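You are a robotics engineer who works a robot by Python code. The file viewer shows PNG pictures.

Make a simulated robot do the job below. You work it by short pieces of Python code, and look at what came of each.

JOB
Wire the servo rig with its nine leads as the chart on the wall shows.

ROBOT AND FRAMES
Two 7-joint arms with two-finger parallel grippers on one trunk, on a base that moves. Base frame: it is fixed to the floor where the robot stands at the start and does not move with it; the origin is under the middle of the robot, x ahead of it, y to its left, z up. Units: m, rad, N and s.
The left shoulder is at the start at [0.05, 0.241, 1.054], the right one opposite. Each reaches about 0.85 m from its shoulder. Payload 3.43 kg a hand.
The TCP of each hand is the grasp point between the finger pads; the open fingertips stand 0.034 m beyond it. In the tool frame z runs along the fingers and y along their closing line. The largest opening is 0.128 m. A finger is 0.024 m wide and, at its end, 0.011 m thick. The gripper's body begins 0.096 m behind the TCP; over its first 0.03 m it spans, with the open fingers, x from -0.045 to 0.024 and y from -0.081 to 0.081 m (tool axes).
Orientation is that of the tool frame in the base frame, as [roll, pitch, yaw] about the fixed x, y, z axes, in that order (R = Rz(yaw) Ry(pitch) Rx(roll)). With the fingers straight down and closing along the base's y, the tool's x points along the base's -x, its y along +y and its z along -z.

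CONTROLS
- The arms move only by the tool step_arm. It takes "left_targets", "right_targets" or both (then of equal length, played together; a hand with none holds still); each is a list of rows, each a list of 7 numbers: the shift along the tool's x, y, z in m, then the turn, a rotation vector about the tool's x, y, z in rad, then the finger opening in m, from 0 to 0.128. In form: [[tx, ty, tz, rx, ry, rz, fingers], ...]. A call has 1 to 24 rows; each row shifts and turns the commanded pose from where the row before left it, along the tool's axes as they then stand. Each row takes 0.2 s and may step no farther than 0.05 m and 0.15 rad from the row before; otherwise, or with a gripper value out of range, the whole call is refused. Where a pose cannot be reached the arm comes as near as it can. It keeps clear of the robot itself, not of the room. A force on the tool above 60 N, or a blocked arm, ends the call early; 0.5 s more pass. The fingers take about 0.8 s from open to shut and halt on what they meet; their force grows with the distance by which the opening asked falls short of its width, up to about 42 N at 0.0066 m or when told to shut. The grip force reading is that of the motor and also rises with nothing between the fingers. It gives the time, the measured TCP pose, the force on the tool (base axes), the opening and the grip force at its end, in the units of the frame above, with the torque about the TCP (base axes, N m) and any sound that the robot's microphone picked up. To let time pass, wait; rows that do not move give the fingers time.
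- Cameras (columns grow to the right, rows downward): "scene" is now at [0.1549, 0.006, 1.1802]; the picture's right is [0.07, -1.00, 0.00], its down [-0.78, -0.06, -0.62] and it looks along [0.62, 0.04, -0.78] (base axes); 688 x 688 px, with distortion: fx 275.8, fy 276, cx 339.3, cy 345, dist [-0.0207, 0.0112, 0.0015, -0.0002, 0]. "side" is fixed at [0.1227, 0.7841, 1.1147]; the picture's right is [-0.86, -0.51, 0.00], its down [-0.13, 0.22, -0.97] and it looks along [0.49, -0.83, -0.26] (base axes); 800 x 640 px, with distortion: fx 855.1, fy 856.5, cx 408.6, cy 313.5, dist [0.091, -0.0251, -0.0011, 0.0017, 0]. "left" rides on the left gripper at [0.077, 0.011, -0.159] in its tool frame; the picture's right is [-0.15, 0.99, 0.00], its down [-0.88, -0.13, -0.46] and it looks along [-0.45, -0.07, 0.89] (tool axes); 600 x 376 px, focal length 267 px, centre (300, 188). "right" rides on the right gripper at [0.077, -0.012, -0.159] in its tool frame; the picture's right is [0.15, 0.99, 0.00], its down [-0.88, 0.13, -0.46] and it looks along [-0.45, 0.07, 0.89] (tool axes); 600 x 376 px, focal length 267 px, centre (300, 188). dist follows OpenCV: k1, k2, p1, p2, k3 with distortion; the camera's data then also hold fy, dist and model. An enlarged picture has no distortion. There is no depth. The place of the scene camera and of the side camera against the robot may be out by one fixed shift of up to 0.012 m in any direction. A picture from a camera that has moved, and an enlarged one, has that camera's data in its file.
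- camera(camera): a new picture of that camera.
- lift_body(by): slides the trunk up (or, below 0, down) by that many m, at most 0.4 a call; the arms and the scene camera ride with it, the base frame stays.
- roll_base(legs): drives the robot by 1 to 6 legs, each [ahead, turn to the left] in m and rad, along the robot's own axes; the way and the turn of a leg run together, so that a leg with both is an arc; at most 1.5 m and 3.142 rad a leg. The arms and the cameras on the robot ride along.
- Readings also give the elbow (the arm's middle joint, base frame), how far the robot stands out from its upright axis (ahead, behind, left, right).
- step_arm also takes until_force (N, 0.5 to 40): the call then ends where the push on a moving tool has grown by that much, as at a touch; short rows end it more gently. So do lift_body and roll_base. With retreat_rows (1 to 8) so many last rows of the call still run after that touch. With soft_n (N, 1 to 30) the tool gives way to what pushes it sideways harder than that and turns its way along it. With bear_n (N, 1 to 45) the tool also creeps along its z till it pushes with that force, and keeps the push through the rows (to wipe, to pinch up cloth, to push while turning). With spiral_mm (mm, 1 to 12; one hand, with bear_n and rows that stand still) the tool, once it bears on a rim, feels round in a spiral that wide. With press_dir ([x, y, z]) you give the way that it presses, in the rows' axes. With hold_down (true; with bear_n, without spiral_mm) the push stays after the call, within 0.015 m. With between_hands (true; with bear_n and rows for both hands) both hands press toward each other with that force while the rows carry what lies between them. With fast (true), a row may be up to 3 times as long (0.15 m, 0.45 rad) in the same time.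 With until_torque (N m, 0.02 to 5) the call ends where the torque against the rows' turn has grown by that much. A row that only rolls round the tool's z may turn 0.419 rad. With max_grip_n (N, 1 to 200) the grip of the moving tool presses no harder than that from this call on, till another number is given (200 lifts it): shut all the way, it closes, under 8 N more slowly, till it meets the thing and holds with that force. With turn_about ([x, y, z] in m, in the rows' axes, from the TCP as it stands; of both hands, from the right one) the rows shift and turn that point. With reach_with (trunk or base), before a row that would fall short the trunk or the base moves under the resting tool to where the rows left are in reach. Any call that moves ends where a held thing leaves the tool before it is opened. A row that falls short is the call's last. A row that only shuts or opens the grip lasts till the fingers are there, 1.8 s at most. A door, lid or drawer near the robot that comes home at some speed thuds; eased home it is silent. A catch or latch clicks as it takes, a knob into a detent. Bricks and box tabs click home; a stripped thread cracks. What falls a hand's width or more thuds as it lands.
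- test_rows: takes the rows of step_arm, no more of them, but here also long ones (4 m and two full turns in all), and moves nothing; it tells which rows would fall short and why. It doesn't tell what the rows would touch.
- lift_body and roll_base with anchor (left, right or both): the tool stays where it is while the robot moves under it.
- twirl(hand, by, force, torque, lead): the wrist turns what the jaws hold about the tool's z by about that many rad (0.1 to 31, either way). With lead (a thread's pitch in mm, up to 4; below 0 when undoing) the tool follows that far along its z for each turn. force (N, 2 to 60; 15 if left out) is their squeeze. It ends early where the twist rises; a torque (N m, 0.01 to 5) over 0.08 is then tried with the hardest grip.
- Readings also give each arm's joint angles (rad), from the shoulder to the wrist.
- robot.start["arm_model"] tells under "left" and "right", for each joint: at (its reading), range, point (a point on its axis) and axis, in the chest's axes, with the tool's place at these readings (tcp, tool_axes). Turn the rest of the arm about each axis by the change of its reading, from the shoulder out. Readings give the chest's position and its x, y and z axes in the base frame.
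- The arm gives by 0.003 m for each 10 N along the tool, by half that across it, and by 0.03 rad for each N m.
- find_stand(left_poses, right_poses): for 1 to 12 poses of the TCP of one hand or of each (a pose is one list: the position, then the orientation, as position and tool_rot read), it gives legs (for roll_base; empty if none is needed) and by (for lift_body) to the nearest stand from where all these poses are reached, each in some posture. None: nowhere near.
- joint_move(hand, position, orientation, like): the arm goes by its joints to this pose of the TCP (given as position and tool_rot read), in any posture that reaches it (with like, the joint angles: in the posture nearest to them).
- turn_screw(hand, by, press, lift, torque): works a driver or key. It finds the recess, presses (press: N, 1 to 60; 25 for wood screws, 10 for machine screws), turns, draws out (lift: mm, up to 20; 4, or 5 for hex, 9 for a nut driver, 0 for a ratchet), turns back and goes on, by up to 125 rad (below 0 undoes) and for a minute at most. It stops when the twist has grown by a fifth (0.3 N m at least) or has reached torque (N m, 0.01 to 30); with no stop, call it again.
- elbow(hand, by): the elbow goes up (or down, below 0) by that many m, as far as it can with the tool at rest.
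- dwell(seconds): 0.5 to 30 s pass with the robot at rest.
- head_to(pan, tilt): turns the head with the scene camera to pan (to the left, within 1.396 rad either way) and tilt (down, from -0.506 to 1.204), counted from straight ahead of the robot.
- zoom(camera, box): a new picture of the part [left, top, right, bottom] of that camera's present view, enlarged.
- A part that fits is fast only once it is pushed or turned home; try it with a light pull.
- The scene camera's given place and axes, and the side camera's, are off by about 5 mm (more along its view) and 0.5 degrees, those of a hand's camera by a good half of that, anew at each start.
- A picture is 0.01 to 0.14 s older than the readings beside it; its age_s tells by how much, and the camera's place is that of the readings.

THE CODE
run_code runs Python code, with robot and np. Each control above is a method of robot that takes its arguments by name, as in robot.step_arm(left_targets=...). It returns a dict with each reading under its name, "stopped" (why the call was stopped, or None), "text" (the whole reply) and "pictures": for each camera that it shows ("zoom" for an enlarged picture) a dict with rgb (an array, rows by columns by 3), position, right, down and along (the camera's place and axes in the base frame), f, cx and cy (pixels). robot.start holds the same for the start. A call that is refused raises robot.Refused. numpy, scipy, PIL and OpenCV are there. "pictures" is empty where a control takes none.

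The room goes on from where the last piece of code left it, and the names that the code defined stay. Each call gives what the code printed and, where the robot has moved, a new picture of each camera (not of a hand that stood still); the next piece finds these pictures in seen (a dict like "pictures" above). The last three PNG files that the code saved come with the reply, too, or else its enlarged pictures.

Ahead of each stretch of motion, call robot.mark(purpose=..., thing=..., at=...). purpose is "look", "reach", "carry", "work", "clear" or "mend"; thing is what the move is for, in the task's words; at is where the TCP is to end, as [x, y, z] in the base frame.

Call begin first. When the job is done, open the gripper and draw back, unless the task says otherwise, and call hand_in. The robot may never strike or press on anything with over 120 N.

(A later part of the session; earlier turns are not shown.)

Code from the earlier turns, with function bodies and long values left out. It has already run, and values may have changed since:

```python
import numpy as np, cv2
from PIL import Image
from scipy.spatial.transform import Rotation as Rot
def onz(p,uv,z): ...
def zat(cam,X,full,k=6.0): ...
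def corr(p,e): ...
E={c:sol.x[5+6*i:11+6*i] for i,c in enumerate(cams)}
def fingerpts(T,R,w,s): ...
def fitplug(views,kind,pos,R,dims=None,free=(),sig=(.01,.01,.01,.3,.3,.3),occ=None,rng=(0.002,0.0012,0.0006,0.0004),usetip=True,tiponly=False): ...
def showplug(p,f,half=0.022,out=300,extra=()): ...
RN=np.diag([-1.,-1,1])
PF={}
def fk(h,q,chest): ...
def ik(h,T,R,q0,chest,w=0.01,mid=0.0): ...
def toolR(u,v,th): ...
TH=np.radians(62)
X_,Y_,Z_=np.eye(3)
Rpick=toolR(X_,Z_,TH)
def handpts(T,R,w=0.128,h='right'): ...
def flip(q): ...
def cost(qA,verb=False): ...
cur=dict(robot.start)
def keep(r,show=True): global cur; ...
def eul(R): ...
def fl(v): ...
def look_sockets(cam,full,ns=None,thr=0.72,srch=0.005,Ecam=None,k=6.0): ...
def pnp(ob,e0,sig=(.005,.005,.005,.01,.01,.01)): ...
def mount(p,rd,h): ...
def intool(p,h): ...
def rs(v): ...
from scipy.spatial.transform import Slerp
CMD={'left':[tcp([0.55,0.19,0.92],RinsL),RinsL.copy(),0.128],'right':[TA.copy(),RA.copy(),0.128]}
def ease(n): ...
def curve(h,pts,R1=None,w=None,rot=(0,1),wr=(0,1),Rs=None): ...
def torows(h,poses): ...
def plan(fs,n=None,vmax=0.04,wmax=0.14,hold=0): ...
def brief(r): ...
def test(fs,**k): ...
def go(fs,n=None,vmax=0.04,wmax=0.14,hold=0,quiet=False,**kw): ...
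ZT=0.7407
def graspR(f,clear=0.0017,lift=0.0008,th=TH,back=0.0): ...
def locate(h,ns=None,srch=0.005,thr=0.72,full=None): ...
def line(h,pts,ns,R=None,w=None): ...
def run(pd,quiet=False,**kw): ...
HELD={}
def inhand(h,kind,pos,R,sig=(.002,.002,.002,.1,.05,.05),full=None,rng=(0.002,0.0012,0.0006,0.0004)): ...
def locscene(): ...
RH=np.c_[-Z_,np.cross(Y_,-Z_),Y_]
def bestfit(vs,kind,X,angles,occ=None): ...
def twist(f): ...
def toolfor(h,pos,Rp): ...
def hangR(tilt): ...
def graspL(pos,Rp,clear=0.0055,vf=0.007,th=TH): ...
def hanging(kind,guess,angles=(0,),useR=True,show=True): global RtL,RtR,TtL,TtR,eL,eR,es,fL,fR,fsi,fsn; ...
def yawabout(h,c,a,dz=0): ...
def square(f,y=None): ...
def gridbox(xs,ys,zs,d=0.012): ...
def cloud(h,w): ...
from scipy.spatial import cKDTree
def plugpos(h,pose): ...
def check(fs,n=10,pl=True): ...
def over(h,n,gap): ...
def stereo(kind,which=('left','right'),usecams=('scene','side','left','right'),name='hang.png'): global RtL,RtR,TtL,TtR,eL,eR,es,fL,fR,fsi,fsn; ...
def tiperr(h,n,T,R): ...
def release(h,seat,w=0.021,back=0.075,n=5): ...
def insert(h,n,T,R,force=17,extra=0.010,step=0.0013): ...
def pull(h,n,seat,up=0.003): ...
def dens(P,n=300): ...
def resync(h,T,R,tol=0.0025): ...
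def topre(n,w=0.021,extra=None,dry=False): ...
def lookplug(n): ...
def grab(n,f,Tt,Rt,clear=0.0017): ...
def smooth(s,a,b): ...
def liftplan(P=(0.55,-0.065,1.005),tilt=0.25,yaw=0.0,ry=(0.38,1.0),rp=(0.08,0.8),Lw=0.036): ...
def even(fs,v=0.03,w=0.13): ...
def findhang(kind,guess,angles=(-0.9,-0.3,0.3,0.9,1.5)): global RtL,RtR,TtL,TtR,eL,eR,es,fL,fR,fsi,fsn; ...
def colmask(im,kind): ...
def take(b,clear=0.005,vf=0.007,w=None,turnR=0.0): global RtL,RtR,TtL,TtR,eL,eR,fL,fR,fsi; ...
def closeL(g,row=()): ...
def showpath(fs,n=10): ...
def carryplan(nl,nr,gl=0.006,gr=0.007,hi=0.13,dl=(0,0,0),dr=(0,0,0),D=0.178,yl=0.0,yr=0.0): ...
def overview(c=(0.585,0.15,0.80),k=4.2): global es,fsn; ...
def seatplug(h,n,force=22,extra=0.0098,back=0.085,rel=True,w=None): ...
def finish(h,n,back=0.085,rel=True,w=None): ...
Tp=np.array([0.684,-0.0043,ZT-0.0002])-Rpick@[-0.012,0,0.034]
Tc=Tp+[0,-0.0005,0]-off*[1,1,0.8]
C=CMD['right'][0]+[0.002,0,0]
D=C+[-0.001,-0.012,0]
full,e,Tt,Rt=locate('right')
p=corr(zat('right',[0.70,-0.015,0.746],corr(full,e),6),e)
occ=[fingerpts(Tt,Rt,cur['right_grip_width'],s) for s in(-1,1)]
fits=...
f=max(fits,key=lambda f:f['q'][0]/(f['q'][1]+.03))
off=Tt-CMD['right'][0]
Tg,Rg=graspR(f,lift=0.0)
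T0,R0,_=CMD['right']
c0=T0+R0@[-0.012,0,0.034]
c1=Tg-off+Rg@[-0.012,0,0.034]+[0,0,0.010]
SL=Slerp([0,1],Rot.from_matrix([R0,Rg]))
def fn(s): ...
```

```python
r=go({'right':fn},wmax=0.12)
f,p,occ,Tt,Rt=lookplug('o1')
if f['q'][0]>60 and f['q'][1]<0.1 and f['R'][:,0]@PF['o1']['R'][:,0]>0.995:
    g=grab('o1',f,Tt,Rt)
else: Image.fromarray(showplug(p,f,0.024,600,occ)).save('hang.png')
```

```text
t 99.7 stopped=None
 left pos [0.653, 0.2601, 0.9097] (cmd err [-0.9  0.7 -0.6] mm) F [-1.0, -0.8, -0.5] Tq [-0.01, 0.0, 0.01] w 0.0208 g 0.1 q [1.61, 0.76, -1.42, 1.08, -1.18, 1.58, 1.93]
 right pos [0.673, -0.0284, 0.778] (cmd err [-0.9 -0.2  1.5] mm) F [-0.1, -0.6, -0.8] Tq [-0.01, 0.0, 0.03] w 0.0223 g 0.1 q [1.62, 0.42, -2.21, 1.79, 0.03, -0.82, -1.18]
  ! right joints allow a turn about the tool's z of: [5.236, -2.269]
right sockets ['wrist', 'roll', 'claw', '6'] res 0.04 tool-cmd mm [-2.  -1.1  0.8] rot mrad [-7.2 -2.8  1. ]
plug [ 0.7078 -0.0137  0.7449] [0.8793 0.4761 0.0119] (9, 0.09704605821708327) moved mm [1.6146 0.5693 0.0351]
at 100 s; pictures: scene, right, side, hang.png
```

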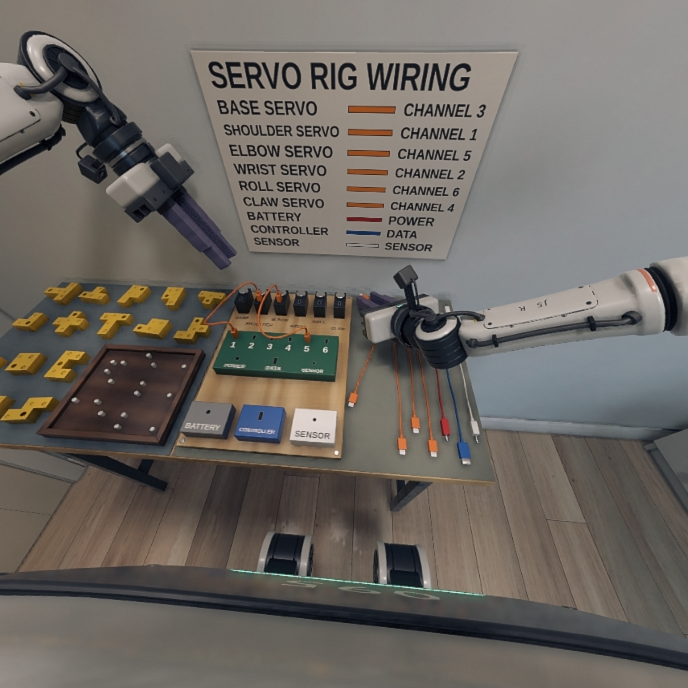

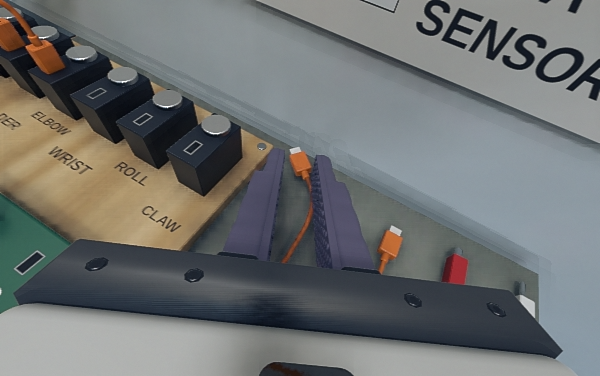

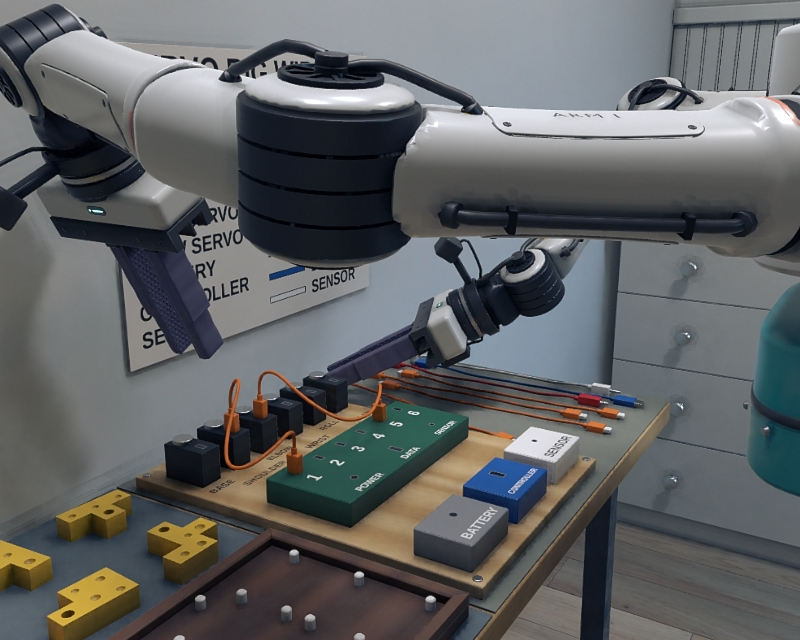

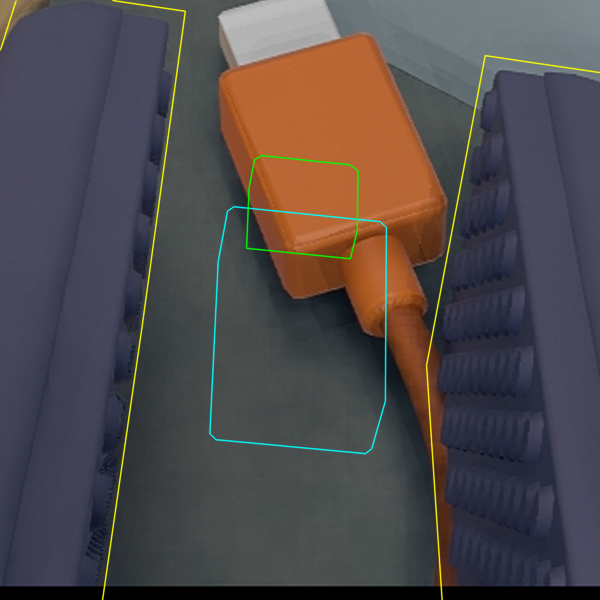

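```python
full,e,Tt,Rt=locate('right')
p1=corr(zat('right',Tt+Rt@[-0.01,0,0.025],corr(full,e),4.5),e)
fsi=robot.camera(camera='side')['pictures']['side']; fsn,es=locscene()
p2=corr(zat('side',[0.68,-0.02,0.76],corr(fsi,E['side']),6),E['side'])
p3=corr(zat('scene',[0.66,-0.02,0.76],corr(fsn,es),6),es)
fL,eL,TtL,RtL=locate('left'); 
Image.fromarray(cv2.resize(p1['rgb'],None,fx=2,fy=2)).save('h1.png'); Image.fromarray(np.hstack([p2['rgb'],p3['rgb'][:640]])).save('h2.png')
p=corr(zat('right',Tt+Rt@[-0.002,0,0.043],corr(full,e),6),e)
X=np.array([0.7062,-0.0142,0.7449]); 
f=fitplug([p],'o',Tt+Rt@(Rpick.T@(PF['o1']['pos']-(Tp+[0.0,-0.0128,-0.0005]))),Rt@Rpick.T@PF['o1']['R'],occ=[occ],sig=(.004,.004,.004,.2,.2,.3),rng=(.003,.003,.002,.0012,.0006,.0004)); print(f)
```

```text
right sockets ['wrist', 'roll', 'claw', '6'] res 0.04 tool-cmd mm [-2.  -1.1  0.8] rot mrad [-7.2 -2.8  1. ]
left sockets ['base', 'wrist', 'roll', 'claw', '2', '3', 'power', 'data', 'sensor', 'batt', 'ctl', 'sen'] res 0.06 tool-cmd mm [-0.5 -0.6 -0.2] rot mrad [ 0.2 -1.3 -3.4]
{'pos': array([ 0.7126, -0.0085,  0.7564]), 'R': array([[ 0.6655, -0.7353, -0.1279],
       [ 0.746 ,  0.6607,  0.083 ],
       [ 0.0235, -0.1507,  0.9883]]), 'd': array([0.0177, 0.0127, 0.0076, 0.0072, 0.0084, 0.0037]), 'q': (93, 0.034326704568187566), 'kind': 'o'}
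at 100 s; pictures: h1.png, h2.png
```

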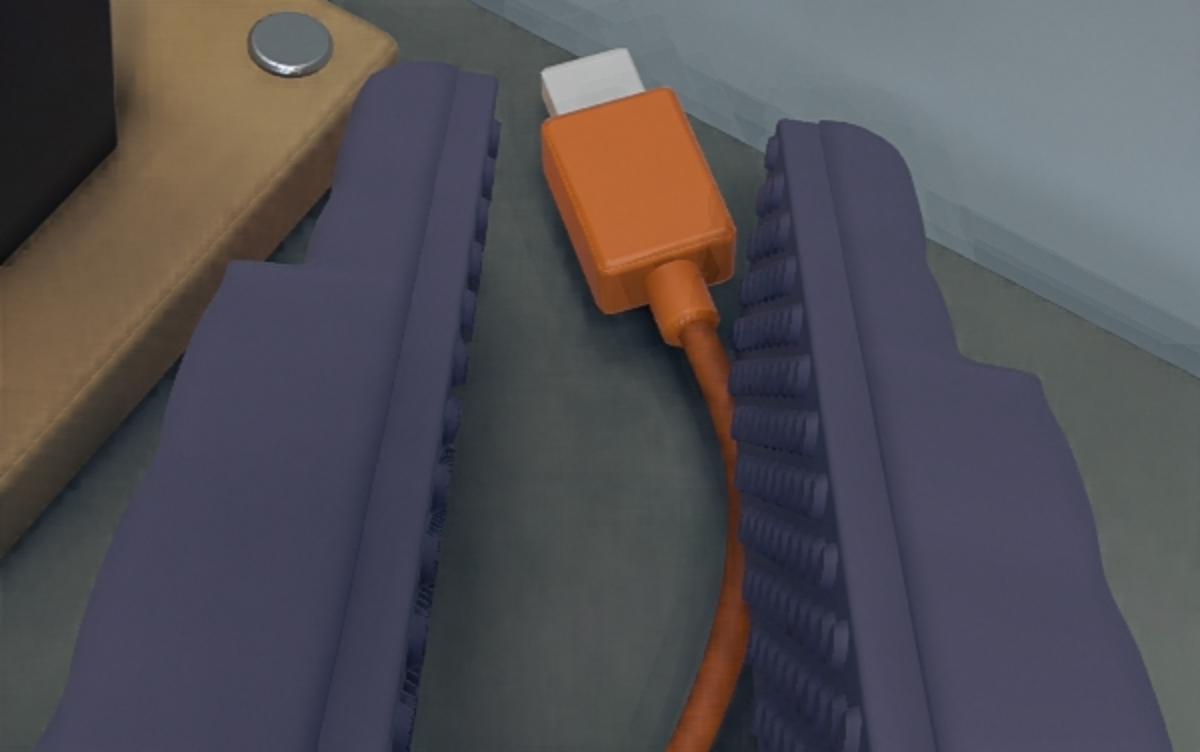

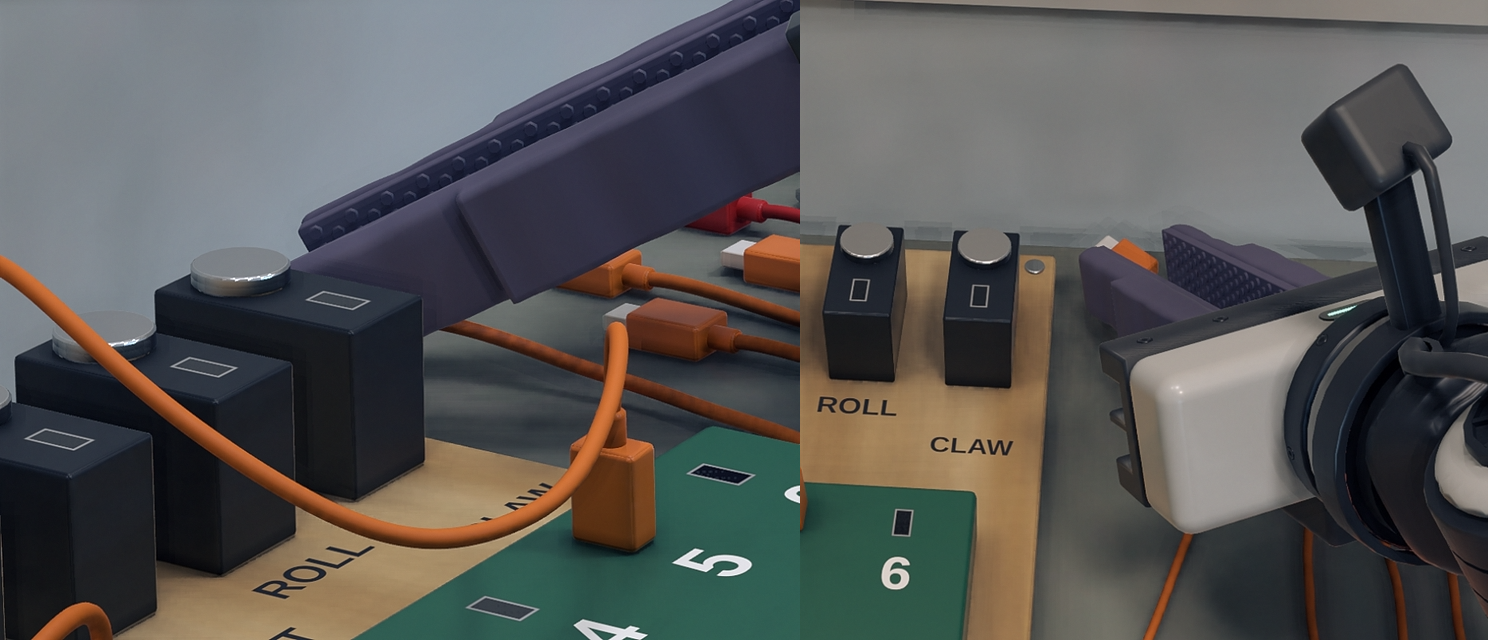

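```python
print('plug in tool',Rt.T@(f['pos']-Tt),Rt.T@f['R'][:,0])
Xn=onz(corr(fsn,es),(351.5,404),0.747); Xn[2]=0.7446
vs=[corr(zat('scene',Xn,corr(fsn,es)),es),corr(zat('left',Xn,corr(fL,eL)),eL)]
fits=[fitplug(vs[:1],'o',Xn,Rot.from_euler('z',a).as_matrix()@RN,sig=(.005,.005,.0002,.01,.01,.3),rng=(.003,.003,.002,.0012,.0006,.0004)) for a in(0,-0.2,-0.4)]
fn_=max(fits,key=lambda f:f['q'][0]/(f['q'][1]+.03)); print(fn_['pos'],fn_['R'][:,0],fn_['q'])
Image.fromarray(np.hstack([showplug(p,fn_) for p in vs])).save('h1.png')
cen=fn_['pos']-fn_['R'][:,0]*0.009; cen[2]=ZT+0.008
CR=cloud('right',0.022)@CMD['right'][1].T+CMD['right'][0]; qR=np.array(cur['right_joint angles']); chest=np.array(cur['chest position'])
PRj=fk('right',qR,chest)[2]; CR=np.vstack([CR,PRj[3]+np.linspace(0,1,15)[:,None]*(PRj[5]-PRj[3])])
for yaw in (-10,-20,-30):
    for lean in (20,28):
        v=Rot.from_euler('z',np.radians(yaw)).apply(Y_); R=toolR(-Z_,v,np.radians(90-lean)); T=cen-R@[0.012,0,0.034]
        C=cloud('left',0.002)@R.T+T; q,e1,e2=ik('left',T,R,np.array(cur['left_joint angles']),chest,mid=0.02)
        print(yaw,lean,'gap %.3f'%cKDTree(CR).query(C)[0].min(),'cam',(T+R@[.1,0,-.15]).round(3),q.round(2),round(e1,4))
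```

```text
plug in tool [ 0.003  -0.0018  0.0502] [ 0.455  -0.3945  0.7983]
[0.4508 0.002  0.7446] [-0.9715  0.237  -0.0044] (99, 0.0604531064948424)
-10 20 gap 0.017 cam [0.485 0.143 0.892] [ 1.42  0.5  -1.56  1.92 -1.6   1.23  2.79] 0.0
-10 28 gap 0.029 cam [0.488 0.161 0.87 ] [ 1.34  0.6  -1.52  1.94 -1.56  1.12  2.68] 0.0
-20 20 gap 0.013 cam [0.509 0.137 0.892] [ 1.46  0.48 -1.61  1.86 -1.5   1.22  2.57] 0.0
-20 28 gap 0.018 cam [0.516 0.154 0.87 ] [ 1.39  0.57 -1.56  1.86 -1.43  1.14  2.44] 0.0
-30 20 gap 0.009 cam [0.532 0.126 0.892] [ 1.48  0.45 -1.62  1.8  -1.43  1.25  2.36] 0.0
-30 28 gap 0.013 cam [0.542 0.142 0.87 ] [ 1.41  0.52 -1.58  1.77 -1.34  1.2   2.22] 0.0
at 100 s; pictures: h1.png
```

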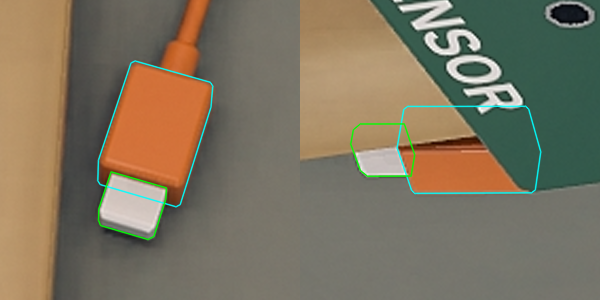

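```python
v=Rot.from_euler('z',np.radians(-8)).apply(Y_); RP=toolR(-Z_,v,TH); TP=cen-RP@[0.012,0,0.034]; L0=CMD['left'][0]
fs={'left':curve('left',[L0+[-0.10,-0.03,0.03],TP+[-0.01,0.07,0.14],TP+[0,0.01,0.06],TP+[0,0,0.012]],RP,0.003)}
check(fs,pl=False); fe=even(fs); r=test(fe,vmax=0.035)
if 'every row' in r['text']:
    robot.mark(purpose='mend',thing='third orange lead: hold its near plug down',at=fl(TP))
    r=go(fe,vmax=0.035)
    fL,eL,TtL,RtL=locate('left'); print((TtL-TP)*1000)
    p=corr(zat('left',cen,corr(fL,eL),4),eL); Image.fromarray(cv2.resize(p['rgb'],None,fx=2,fy=2)).save('h1.png')
```

```text
s, hand gap, xmax, zminL, zminR, plug distance
[[0.    0.1   0.2   0.3   0.4   0.5   0.6   0.7   0.8   0.9   1.   ]
 [0.235 0.213 0.186 0.152 0.121 0.092 0.069 0.051 0.04  0.039 0.038]
 [0.728 0.717 0.717 0.717 0.717 0.717 0.717 0.717 0.717 0.717 0.717]
 [0.875 0.884 0.887 0.885 0.877 0.864 0.847 0.826 0.804 0.781 0.761]
 [0.75  0.75  0.75  0.75  0.75  0.75  0.75  0.75  0.75  0.75  0.75 ]]
14 rows: every row is in reach
t 102.9 stopped=None
 left pos [0.4601, 0.0049, 0.794] (cmd err [-0.2 -0.3 -2.4] mm) F [-0.3, 0.3, -0.3] Tq [-0.01, 0.0, -0.01] w 0.0035 g 0.0 q [1.41, 0.61, -1.57, 1.96, -1.54, 1.08, 2.73]
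 right pos [0.6732, -0.0282, 0.7781] (cmd err [-0.7 -0.   1.6] mm) F [0.0, 0.0, -0.6] Tq [-0.02, -0.02, 0.0] w 0.0223 g 0.0 q [1.62, 0.42, -2.21, 1.79, 0.03, -0.82, -1.18]
  ! left joints allow a turn about the tool's z of: [5.585, -0.175]
left sockets ['6', 'sensor', 'sen'] res 0.07 tool-cmd mm [-0.3 -0.7 -1.6] rot mrad [3.  1.  0.8]
[-0.2568 -0.6688 10.3718]
at 103 s; pictures: scene, left, side, h1.png
```

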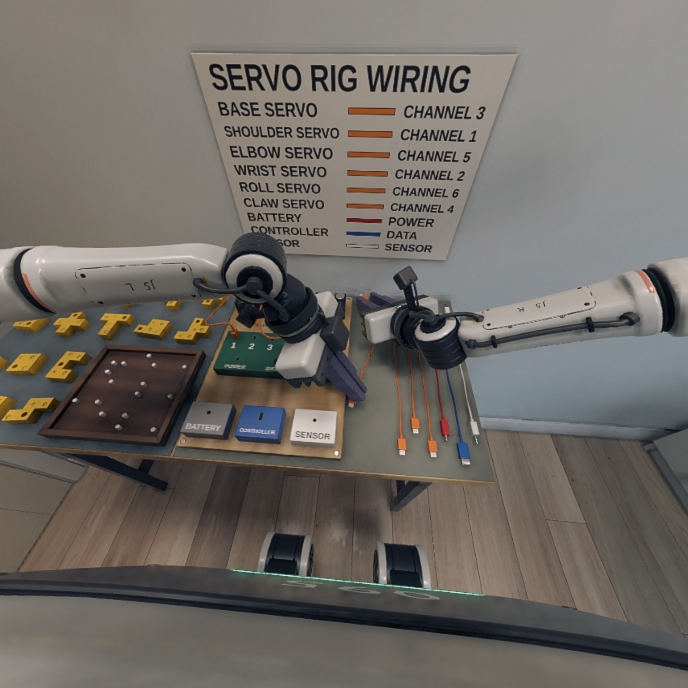

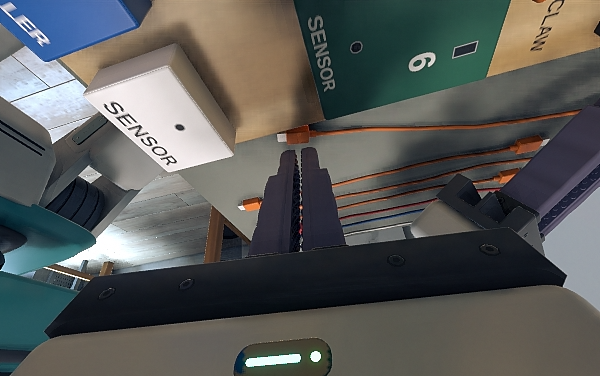

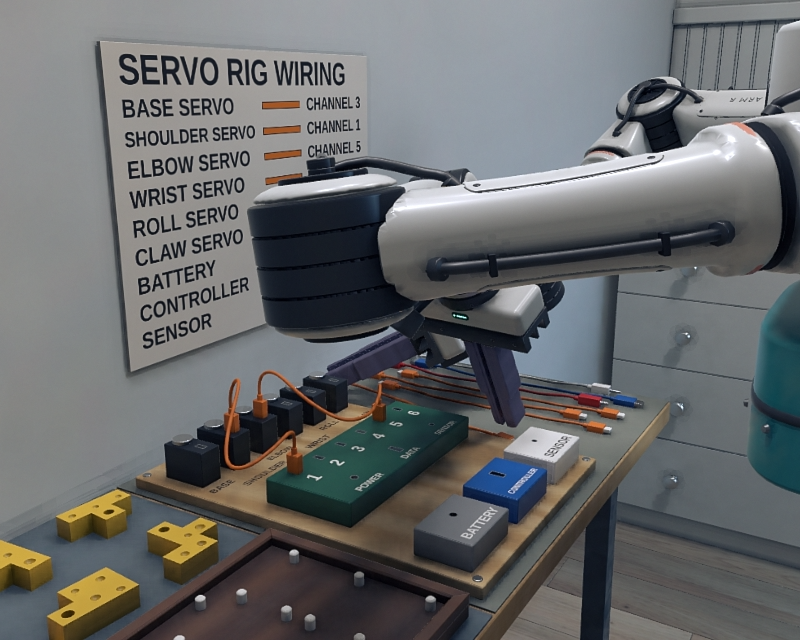

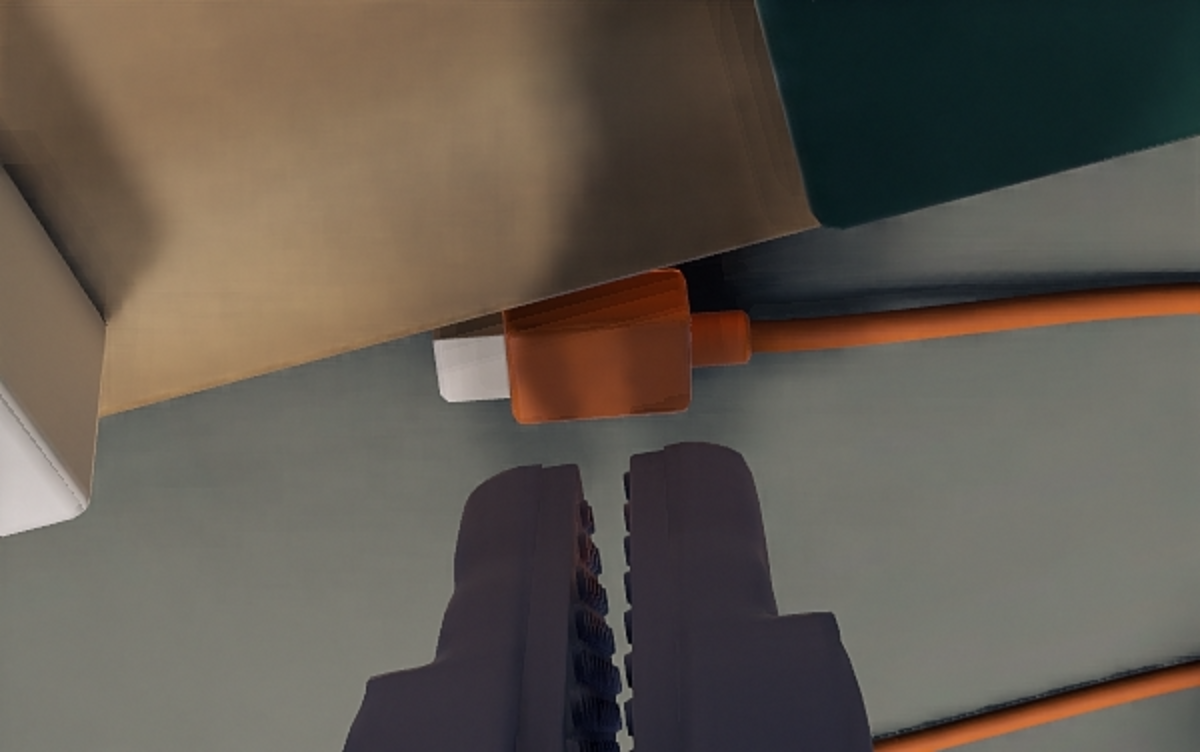

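```python
robot.mark(purpose='mend',thing='third orange lead: hold its near plug down',at=fl(TP))
r=run({'left':line('left',[TP+[0,0.0007,0.003],TP+[0,0.0007,-0.0036]],[2,5])},until_force=15)
T0,R0,w0=CMD['right']; c0=T0+R0@[-0.012,0,0.034]; print(c0)
def fn(s):
    R=Rot.from_rotvec(-R0[:,1]*0.35*s).as_matrix()@R0; c=c0+np.array([0.008,-0.018,0.030])*s; return c-R@[-0.012,0,0.034],R,w0
print(fn(1)[1][:,2],R0[:,2]); check({'right':fn},n=3,pl=False)
if not r['stopped'] and r['left_force'][2]>4:
    robot.mark(purpose='mend',thing='third orange lead: peel the cable off the finger',at=fl(fn(1)[0]))
    r=go({'right':fn},n=12,until_force=7)
    full,e,Tt,Rt=locate('right')
    p1=corr(zat('right',Tt+Rt@[-0.015,0,0.035],corr(full,e),3.5),e); Image.fromarray(cv2.resize(p1['rgb'],None,fx=2,fy=2)).save('h1.png')
```

```text
t 104.6 stopped=None
 left pos [0.4609, 0.0067, 0.7839] (cmd err [0.6 0.8 3.1] mm) F [-1.7, 2.6, 10.8] Tq [0.06, 0.07, 0.0] w 0.0035 g 0.1 q [1.39, 0.61, -1.59, 1.95, -1.56, 1.06, 2.72]
 right pos [0.6729, -0.0283, 0.7784] (cmd err [-1.  -0.1  1.9] mm) F [-0.2, 0.3, 0.1] Tq [0.0, 0.04, -0.01] w 0.0223 g 0.1 q [1.62, 0.42, -2.21, 1.79, 0.03, -0.82, -1.18]
  ! left joints allow a turn about the tool's z of: [5.585, -0.175]
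[ 0.696  -0.0179  0.75  ]
[ 0.606   0.282  -0.7438] [ 0.8005  0.3725 -0.4695]
s, hand gap, xmax, zminL, zminR, plug distance
[[0.    0.333 0.667 1.   ]
 [0.03  0.033 0.039 0.049]
 [0.717 0.722 0.727 0.731]
 [0.745 0.745 0.745 0.745]
 [0.75  0.76  0.77  0.78 ]]
t 107.4 stopped=None
 left pos [0.4612, 0.0064, 0.7839] (cmd err [0.9 0.5 3.1] mm) F [-1.0, 1.8, 9.9] Tq [-0.01, 0.05, 0.0] w 0.0035 g 0.1 q [1.41, 0.61, -1.6, 1.95, -1.55, 1.05, 2.72]
 right pos [0.6899, -0.0428, 0.8145] (cmd err [-1.6 -1.1  1.2] mm) F [0.3, 0.1, -0.1] Tq [-0.01, -0.02, -0.04] w 0.0223 g 0.1 q [1.87, 0.36, -2.2, 1.65, 1.02, -0.62, -1.87]
  ! right joints allow a turn about the tool's z of: [6.283, -1.571]
right sockets ['wrist', 'roll', 'claw'] res 0.05 tool-cmd mm [-1.9 -1.1  1.1] rot mrad [-3.7 -3.   2.1]
at 107 s; pictures: scene, right, left, side, h1.png
```

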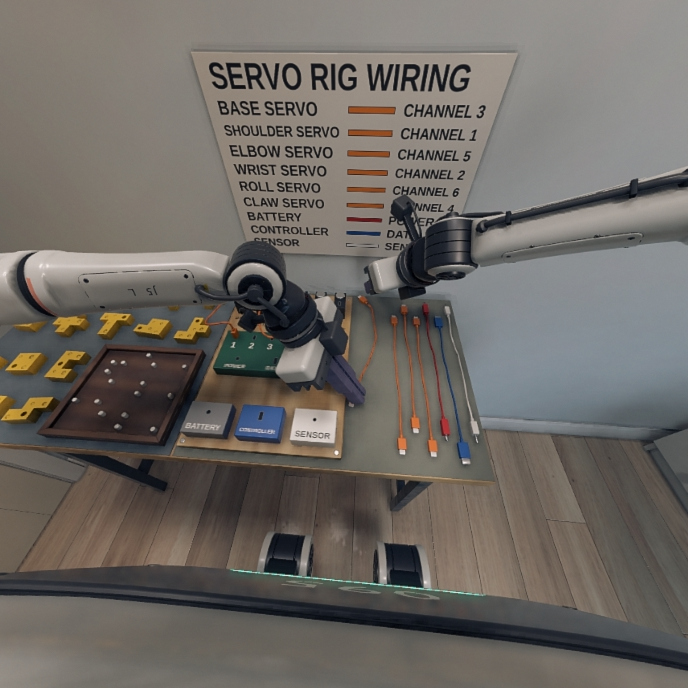

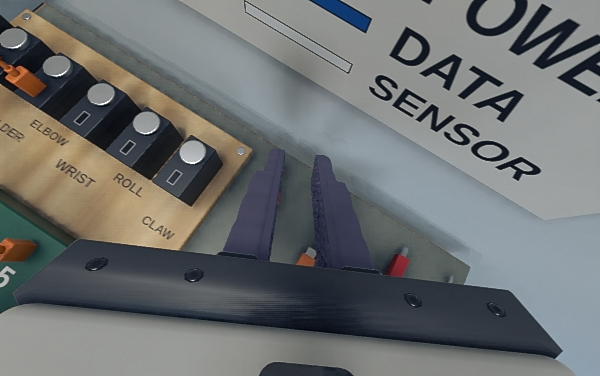

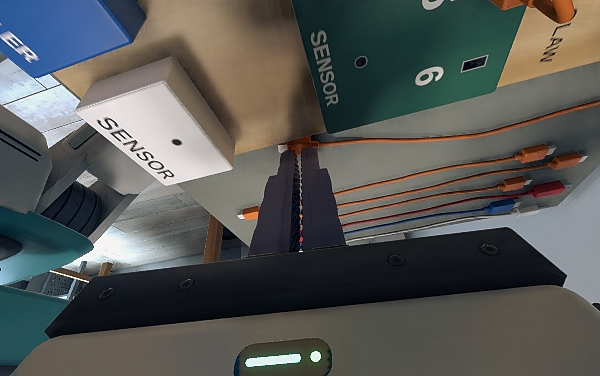

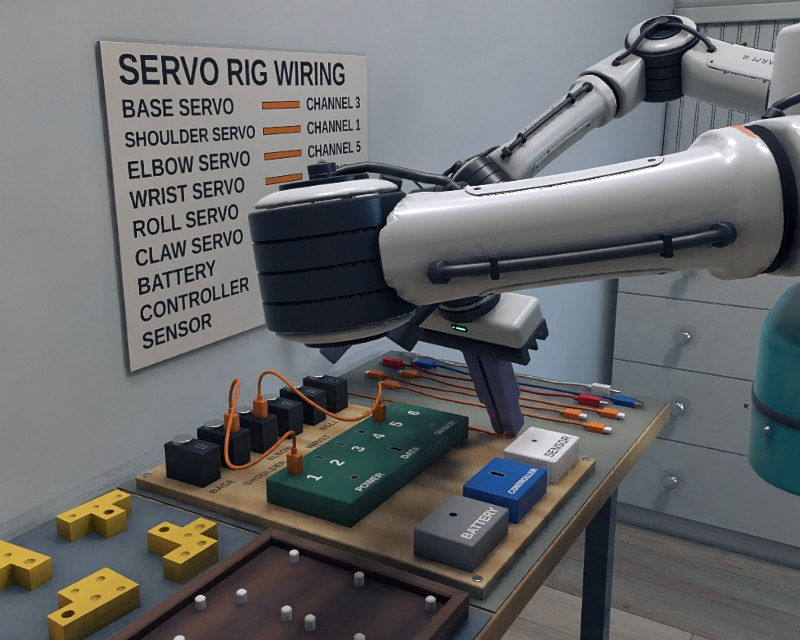

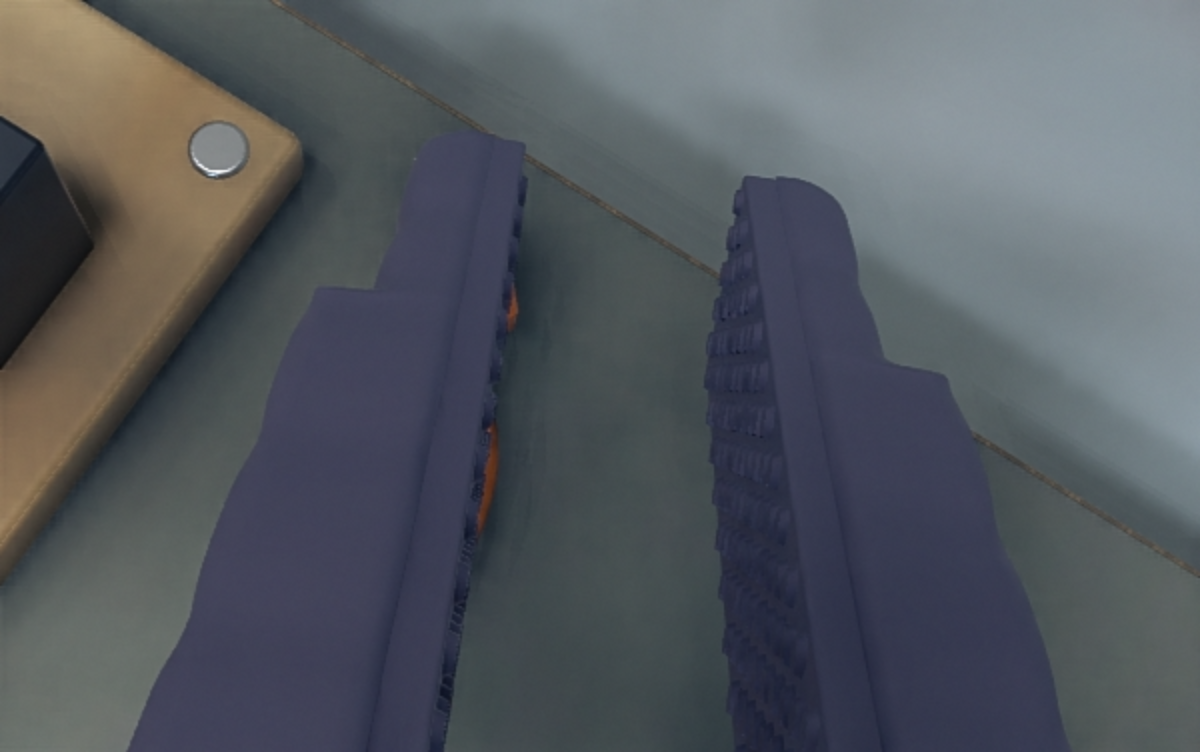

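```python
fsn,es=locscene(); Xn=onz(corr(fsn,es),(361.5,298),0.747); Xn[2]=0.7446; print(Xn)
p=corr(zat('scene',Xn,corr(fsn,es)),es)
fits=[fitplug([p],'o',Xn+d,Rot.from_euler('z',a).as_matrix(),sig=(.005,.005,.0002,.01,.01,.3),rng=(.003,.003,.002,.0012,.0006,.0004)) for a in(0.3,0.6,0.9) for d in ([0,0,0],[.003,.002,0])]
f=max(fits,key=lambda f:f['q'][0]/(f['q'][1]+.03)); print(f['pos'],f['R'][:,0],f['q'])
Image.fromarray(np.hstack([showplug(p,f,out=688),p['rgb']])).save('h1.png')
```

```text
[ 0.7174 -0.0079  0.7446]
[ 0.7196 -0.0059  0.7446] [ 0.7569  0.6535 -0.0051] (97, 0.030335331157757123)
at 107 s; pictures: h1.png
```

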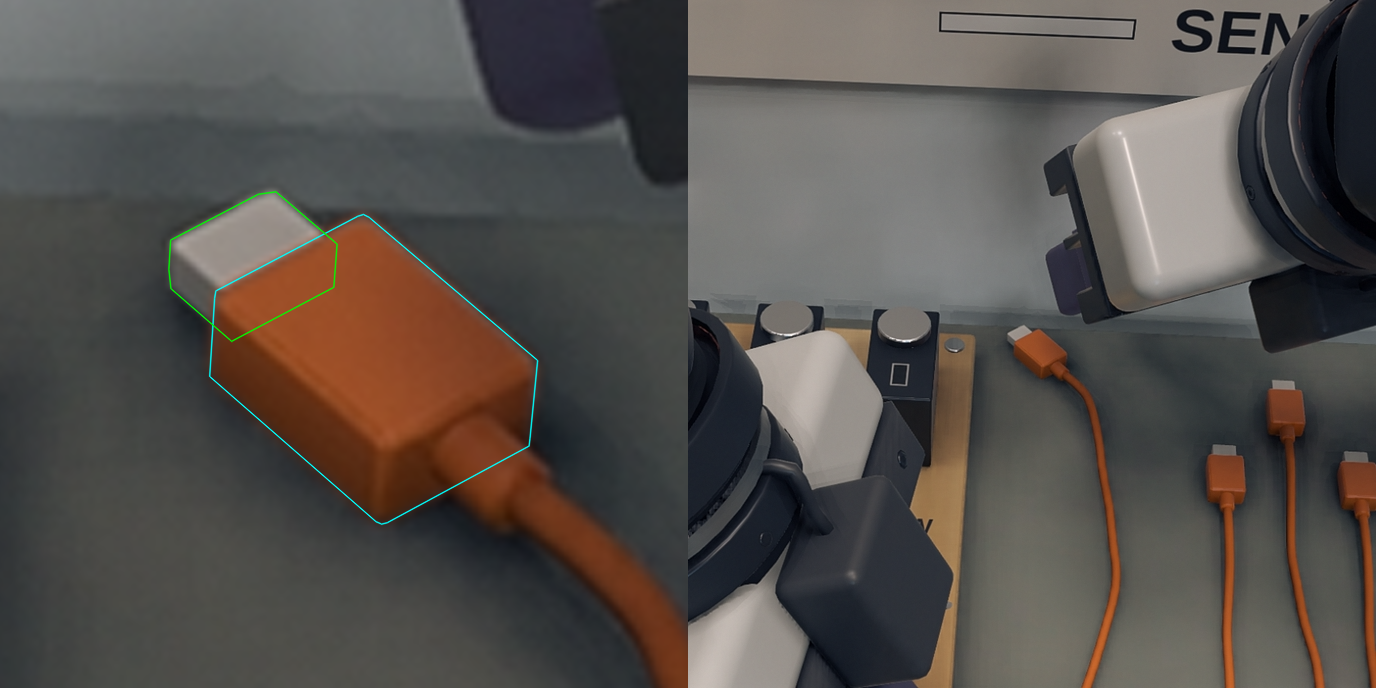

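```python
PF['o1']=f; Tg,Rg=graspR(f,lift=0.0); Tpre=Tg-f['R'][:,0]*0.006+[0,0,0.018]; L0=CMD['left'][0]
TW,RW=graspL([0.545,-0.02,0.806],RH); TW=TW+[0,0.10,0.07]
fs={'right':curve('right',[Tpre+[0,0,0.015],Tpre],Rg,0.021),'left':curve('left',[L0+[0,0,0.08],TW+[-0.05,0,0.01],TW],RW,0.036,rot=(0.2,1),wr=(0.3,1))}
check(fs,pl=False); r=test(fs,vmax=0.035)
if 'every row' in r['text']:
    robot.mark(purpose='reach',thing='third orange lead, far plug',at=fl(Tpre))
    r=go(fs,vmax=0.035)
    f,p,occ,Tt,Rt=lookplug('o1')
    if f['q'][0]>60 and f['q'][1]<0.1 and f['R'][:,0]@PF['o1']['R'][:,0]>0.995: g=grab('o1',f,Tt,Rt)
    else: Image.fromarray(showplug(p,f,0.024,600,occ)).save('hang.png')
```

```text
s, hand gap, xmax, zminL, zminR, plug distance
[[0.    0.1   0.2   0.3   0.4   0.5   0.6   0.7   0.8   0.9   1.   ]
 [0.049 0.05  0.056 0.068 0.076 0.075 0.082 0.085 0.09  0.095 0.1  ]
 [0.731 0.731 0.731 0.731 0.731 0.731 0.731 0.731 0.73  0.73  0.73 ]
 [0.745 0.769 0.791 0.812 0.831 0.847 0.861 0.872 0.879 0.882 0.882]
 [0.78  0.778 0.776 0.773 0.771 0.769 0.767 0.765 0.763 0.761 0.759]]
9 rows: every row is in reach
t 110.0 stopped=None
 left pos [0.5452, 0.0945, 0.9165] (cmd err [ 0.2  2.1 -0.7] mm) F [-0.3, -0.3, -0.5] Tq [0.0, -0.04, -0.02] w 0.0394 g 0.0 q [1.6, 0.75, -1.41, 1.74, -1.24, 1.35, 2.55]
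 right pos [0.6852, -0.0357, 0.7869] (cmd err [-1.6 -1.5  1.6] mm) F [-0.2, 0.8, -0.8] Tq [0.0, 0.0, 0.02] w 0.0223 g 0.1 q [1.46, 0.62, -1.94, 1.69, 0.14, -0.37, -1.69]
  ! left joints allow a turn about the tool's z of: [5.585, -0.524] | right joints allow a turn about the tool's z of: [5.934, -2.443]
right sockets ['wrist', 'roll', 'claw', '6'] res 0.02 tool-cmd mm [-1.8 -1.9  1.1] rot mrad [-6.2 -1.5  1.2]
plug [ 0.7196 -0.0058  0.7447] [ 0.7502  0.6612 -0.0065] (90, 0.08394954882579862) moved mm [-0.0283  0.0491  0.1331]
t 112.8 stopped=None
 left pos [0.5451, 0.0944, 0.9165] (cmd err [ 0.1  2.  -0.7] mm) F [0.3, 0.3, 0.4] Tq [0.03, 0.0, -0.03] w 0.0366 g 0.0 q [1.6, 0.76, -1.41, 1.74, -1.25, 1.34, 2.56]
 right pos [0.6921, -0.0299, 0.7676] (cmd err [-1.2 -1.2  1.4] mm) F [-0.4, 0.0, -0.9] Tq [0.0, -0.01, 0.05] w 0.0117 g 41.8 q [1.4, 0.59, -1.91, 1.62, 0.09, -0.34, -1.68]
  ! left_mean force: [-0.25, 0.02, 0.18] | right_mean force: [-0.08, -0.03, 0.05] | right joints allow a turn about the tool's z of: [5.76, -2.443]
right sockets ['wrist', 'roll', 'claw'] res 0.06 tool-cmd mm [-1.3 -1.3  1.1] rot mrad [-5.9 -1.9  0. ]
held [-0.0026  0.0001  0.043 ] [ 0.4644 -0.0022  0.8856] (30, 0.02780181988372367)
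at 113 s; pictures: scene, right, left, side, hang.png
```

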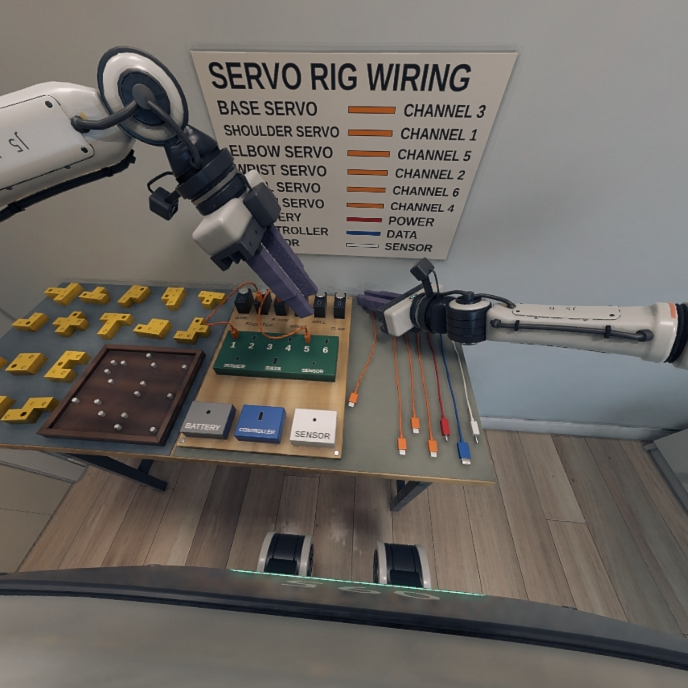

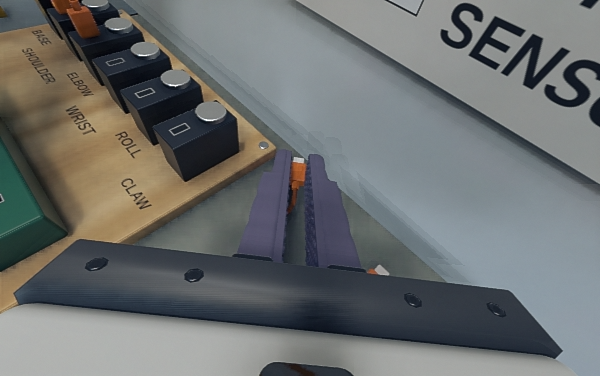

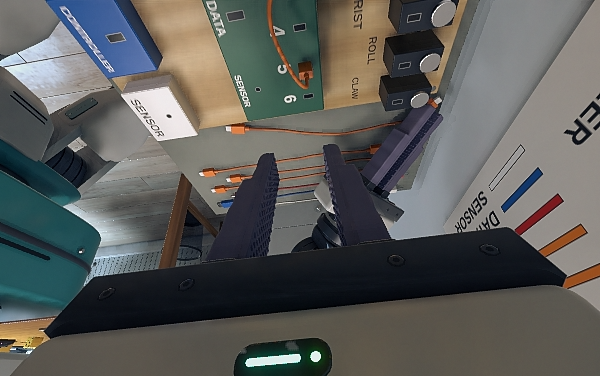

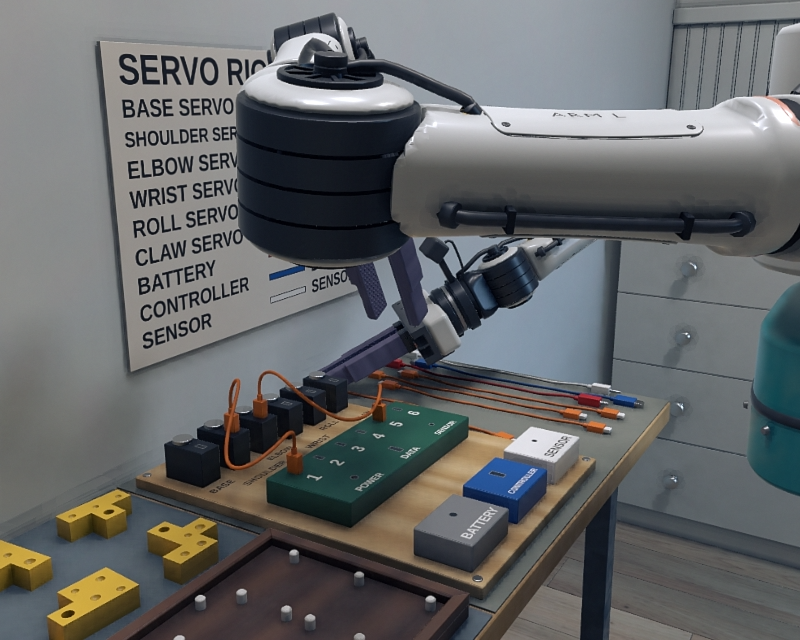

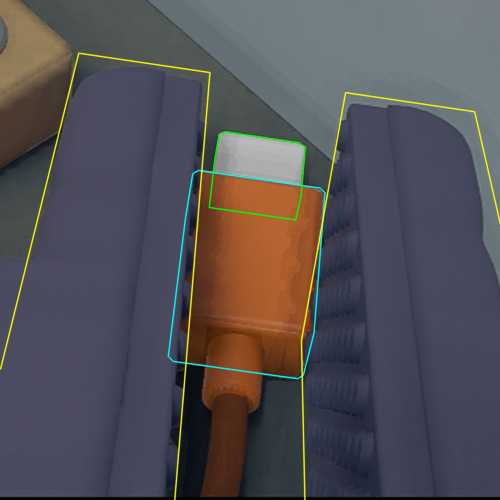

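```python
def liftplan(P=(0.55,-0.065,1.005),tilt=0.25,yaw=-0.17,ry=(0.38,1.0),rp=(0.08,0.8),Lw=0.036,near=False,drop=0.199,ymid=None):
    T0,R0,_=CMD['right']; f=HELD['right']; Rp0=R0@f['R']; p0=T0+R0@f['pos']; P=np.array(P)
    y0=np.arctan2(Rp0[1,0],Rp0[0,0]); D=(Rot.from_euler('z',-y0).as_matrix()@Rp0); ym=min(p0[1],-0.04) if ymid is None else ymid
    B=np.array([p0,[p0[0]-0.012,ym,p0[2]+0.11],[P[0]-0.01,ym,P[2]-0.01],P])
    def fn(s):
        Q=B.copy()
        while len(Q)>1: Q=Q[:-1]*(1-s)+Q[1:]*s
        Rp=Rot.from_euler('z',y0*(1-smooth(s,0.04,0.4))+(-np.pi/2+yaw)*smooth(s,*ry)).as_matrix()@Rot.from_euler('y',(np.pi/2-tilt)*smooth(s,*rp)).as_matrix()@D
        R=Rp@f['R'].T; return Q[0]-R@f['pos'],R,0.0
    hang=P+[0,0.046,-drop]; TgL,RgL=graspL(hang,RH); TW=TgL+[0,0.075,0.04]; L0=CMD['left'][0]
    cl=curve('left',[TW] if near else [L0+[-0.03,0,0.03],TW+[0,0.06,0.04],TW],RgL,Lw)
    return {'right':fn,'left':lambda s:cl(smooth(s,0.6 if near else 0.3,1))},hang
def lift(kind,name,**k):
    fs,hang=liftplan(**k); check(fs,pl=False); fe=even(fs)
    mx=max(np.linalg.norm(r[3:6]) for r in plan(fe,n=24)[1]['right']); n=24 if mx<0.149 else None; print('max turn',mx)
    r=test(fe,n=n)
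    if 'every row' not in r['text']: return None
    robot.mark(purpose='carry',thing=name,at=fl(fs['right'](1)[0]))
    r=go(fe,n=n)
    return findhang(kind,hang)
b=lift('o','third orange lead',near=True)
```

```text
s, hand gap, xmax, zminL, zminR, plug distance
[[0.    0.1   0.2   0.3   0.4   0.5   0.6   0.7   0.8   0.9   1.   ]
 [0.106 0.088 0.063 0.056 0.054 0.055 0.091 0.121 0.126 0.129 0.13 ]
 [0.734 0.725 0.707 0.685 0.662 0.678 0.694 0.683 0.656 0.628 0.624]
 [0.882 0.882 0.882 0.882 0.882 0.882 0.882 0.875 0.866 0.858 0.851]
 [0.74  0.774 0.81  0.847 0.884 0.918 0.949 0.972 0.99  1.004 1.01 ]]
max turn 0.14498319249359057
24 rows: every row is in reach
t 118.0 stopped=None
 left pos [0.5504, 0.0678, 0.8845] (cmd err [ 0.4 -0.6 -2.7] mm) F [-0.3, 0.9, -0.1] Tq [0.0, -0.04, -0.03] w 0.0366 g 0.1 q [1.56, 0.69, -1.44, 1.72, -1.31, 1.28, 2.58]
 right pos [0.5475, -0.0765, 1.0475] (cmd err [-0.5  1.   1.3] mm) F [0.1, -1.4, -0.1] Tq [0.01, -0.02, 0.0] w 0.0117 g 42.1 q [2.12, 0.5, -1.65, 1.49, 2.12, -1.57, -0.36]
  ! left joints allow a turn about the tool's z of: [5.585, -1.047] | right joints allow a turn about the tool's z of: [3.84, -2.793]
left sockets ['roll', 'claw', '4', '6', 'sensor', 'ctl', 'sen'] res 0.08 tool-cmd mm [-0.2 -0.1 -1.5] rot mrad [-0.6  3.7  2. ]
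right sockets ['wrist', 'roll', 'claw', '2', '3', '6', 'sensor', 'batt', 'ctl', 'sen'] res 0.03 tool-cmd mm [-2.1  0.4  0.9] rot mrad [-2.7  1.4 -0. ]
blob [ 0.5575 -0.0182  0.8136] 3.955033540725708
hanging [ 0.5574 -0.0185  0.805 ] [-0.0336  0.0136 -0.9993] twist 57.7 (317, 0.085089609653853)
at 120 s; pictures: scene, right, left, side, hang.png
```

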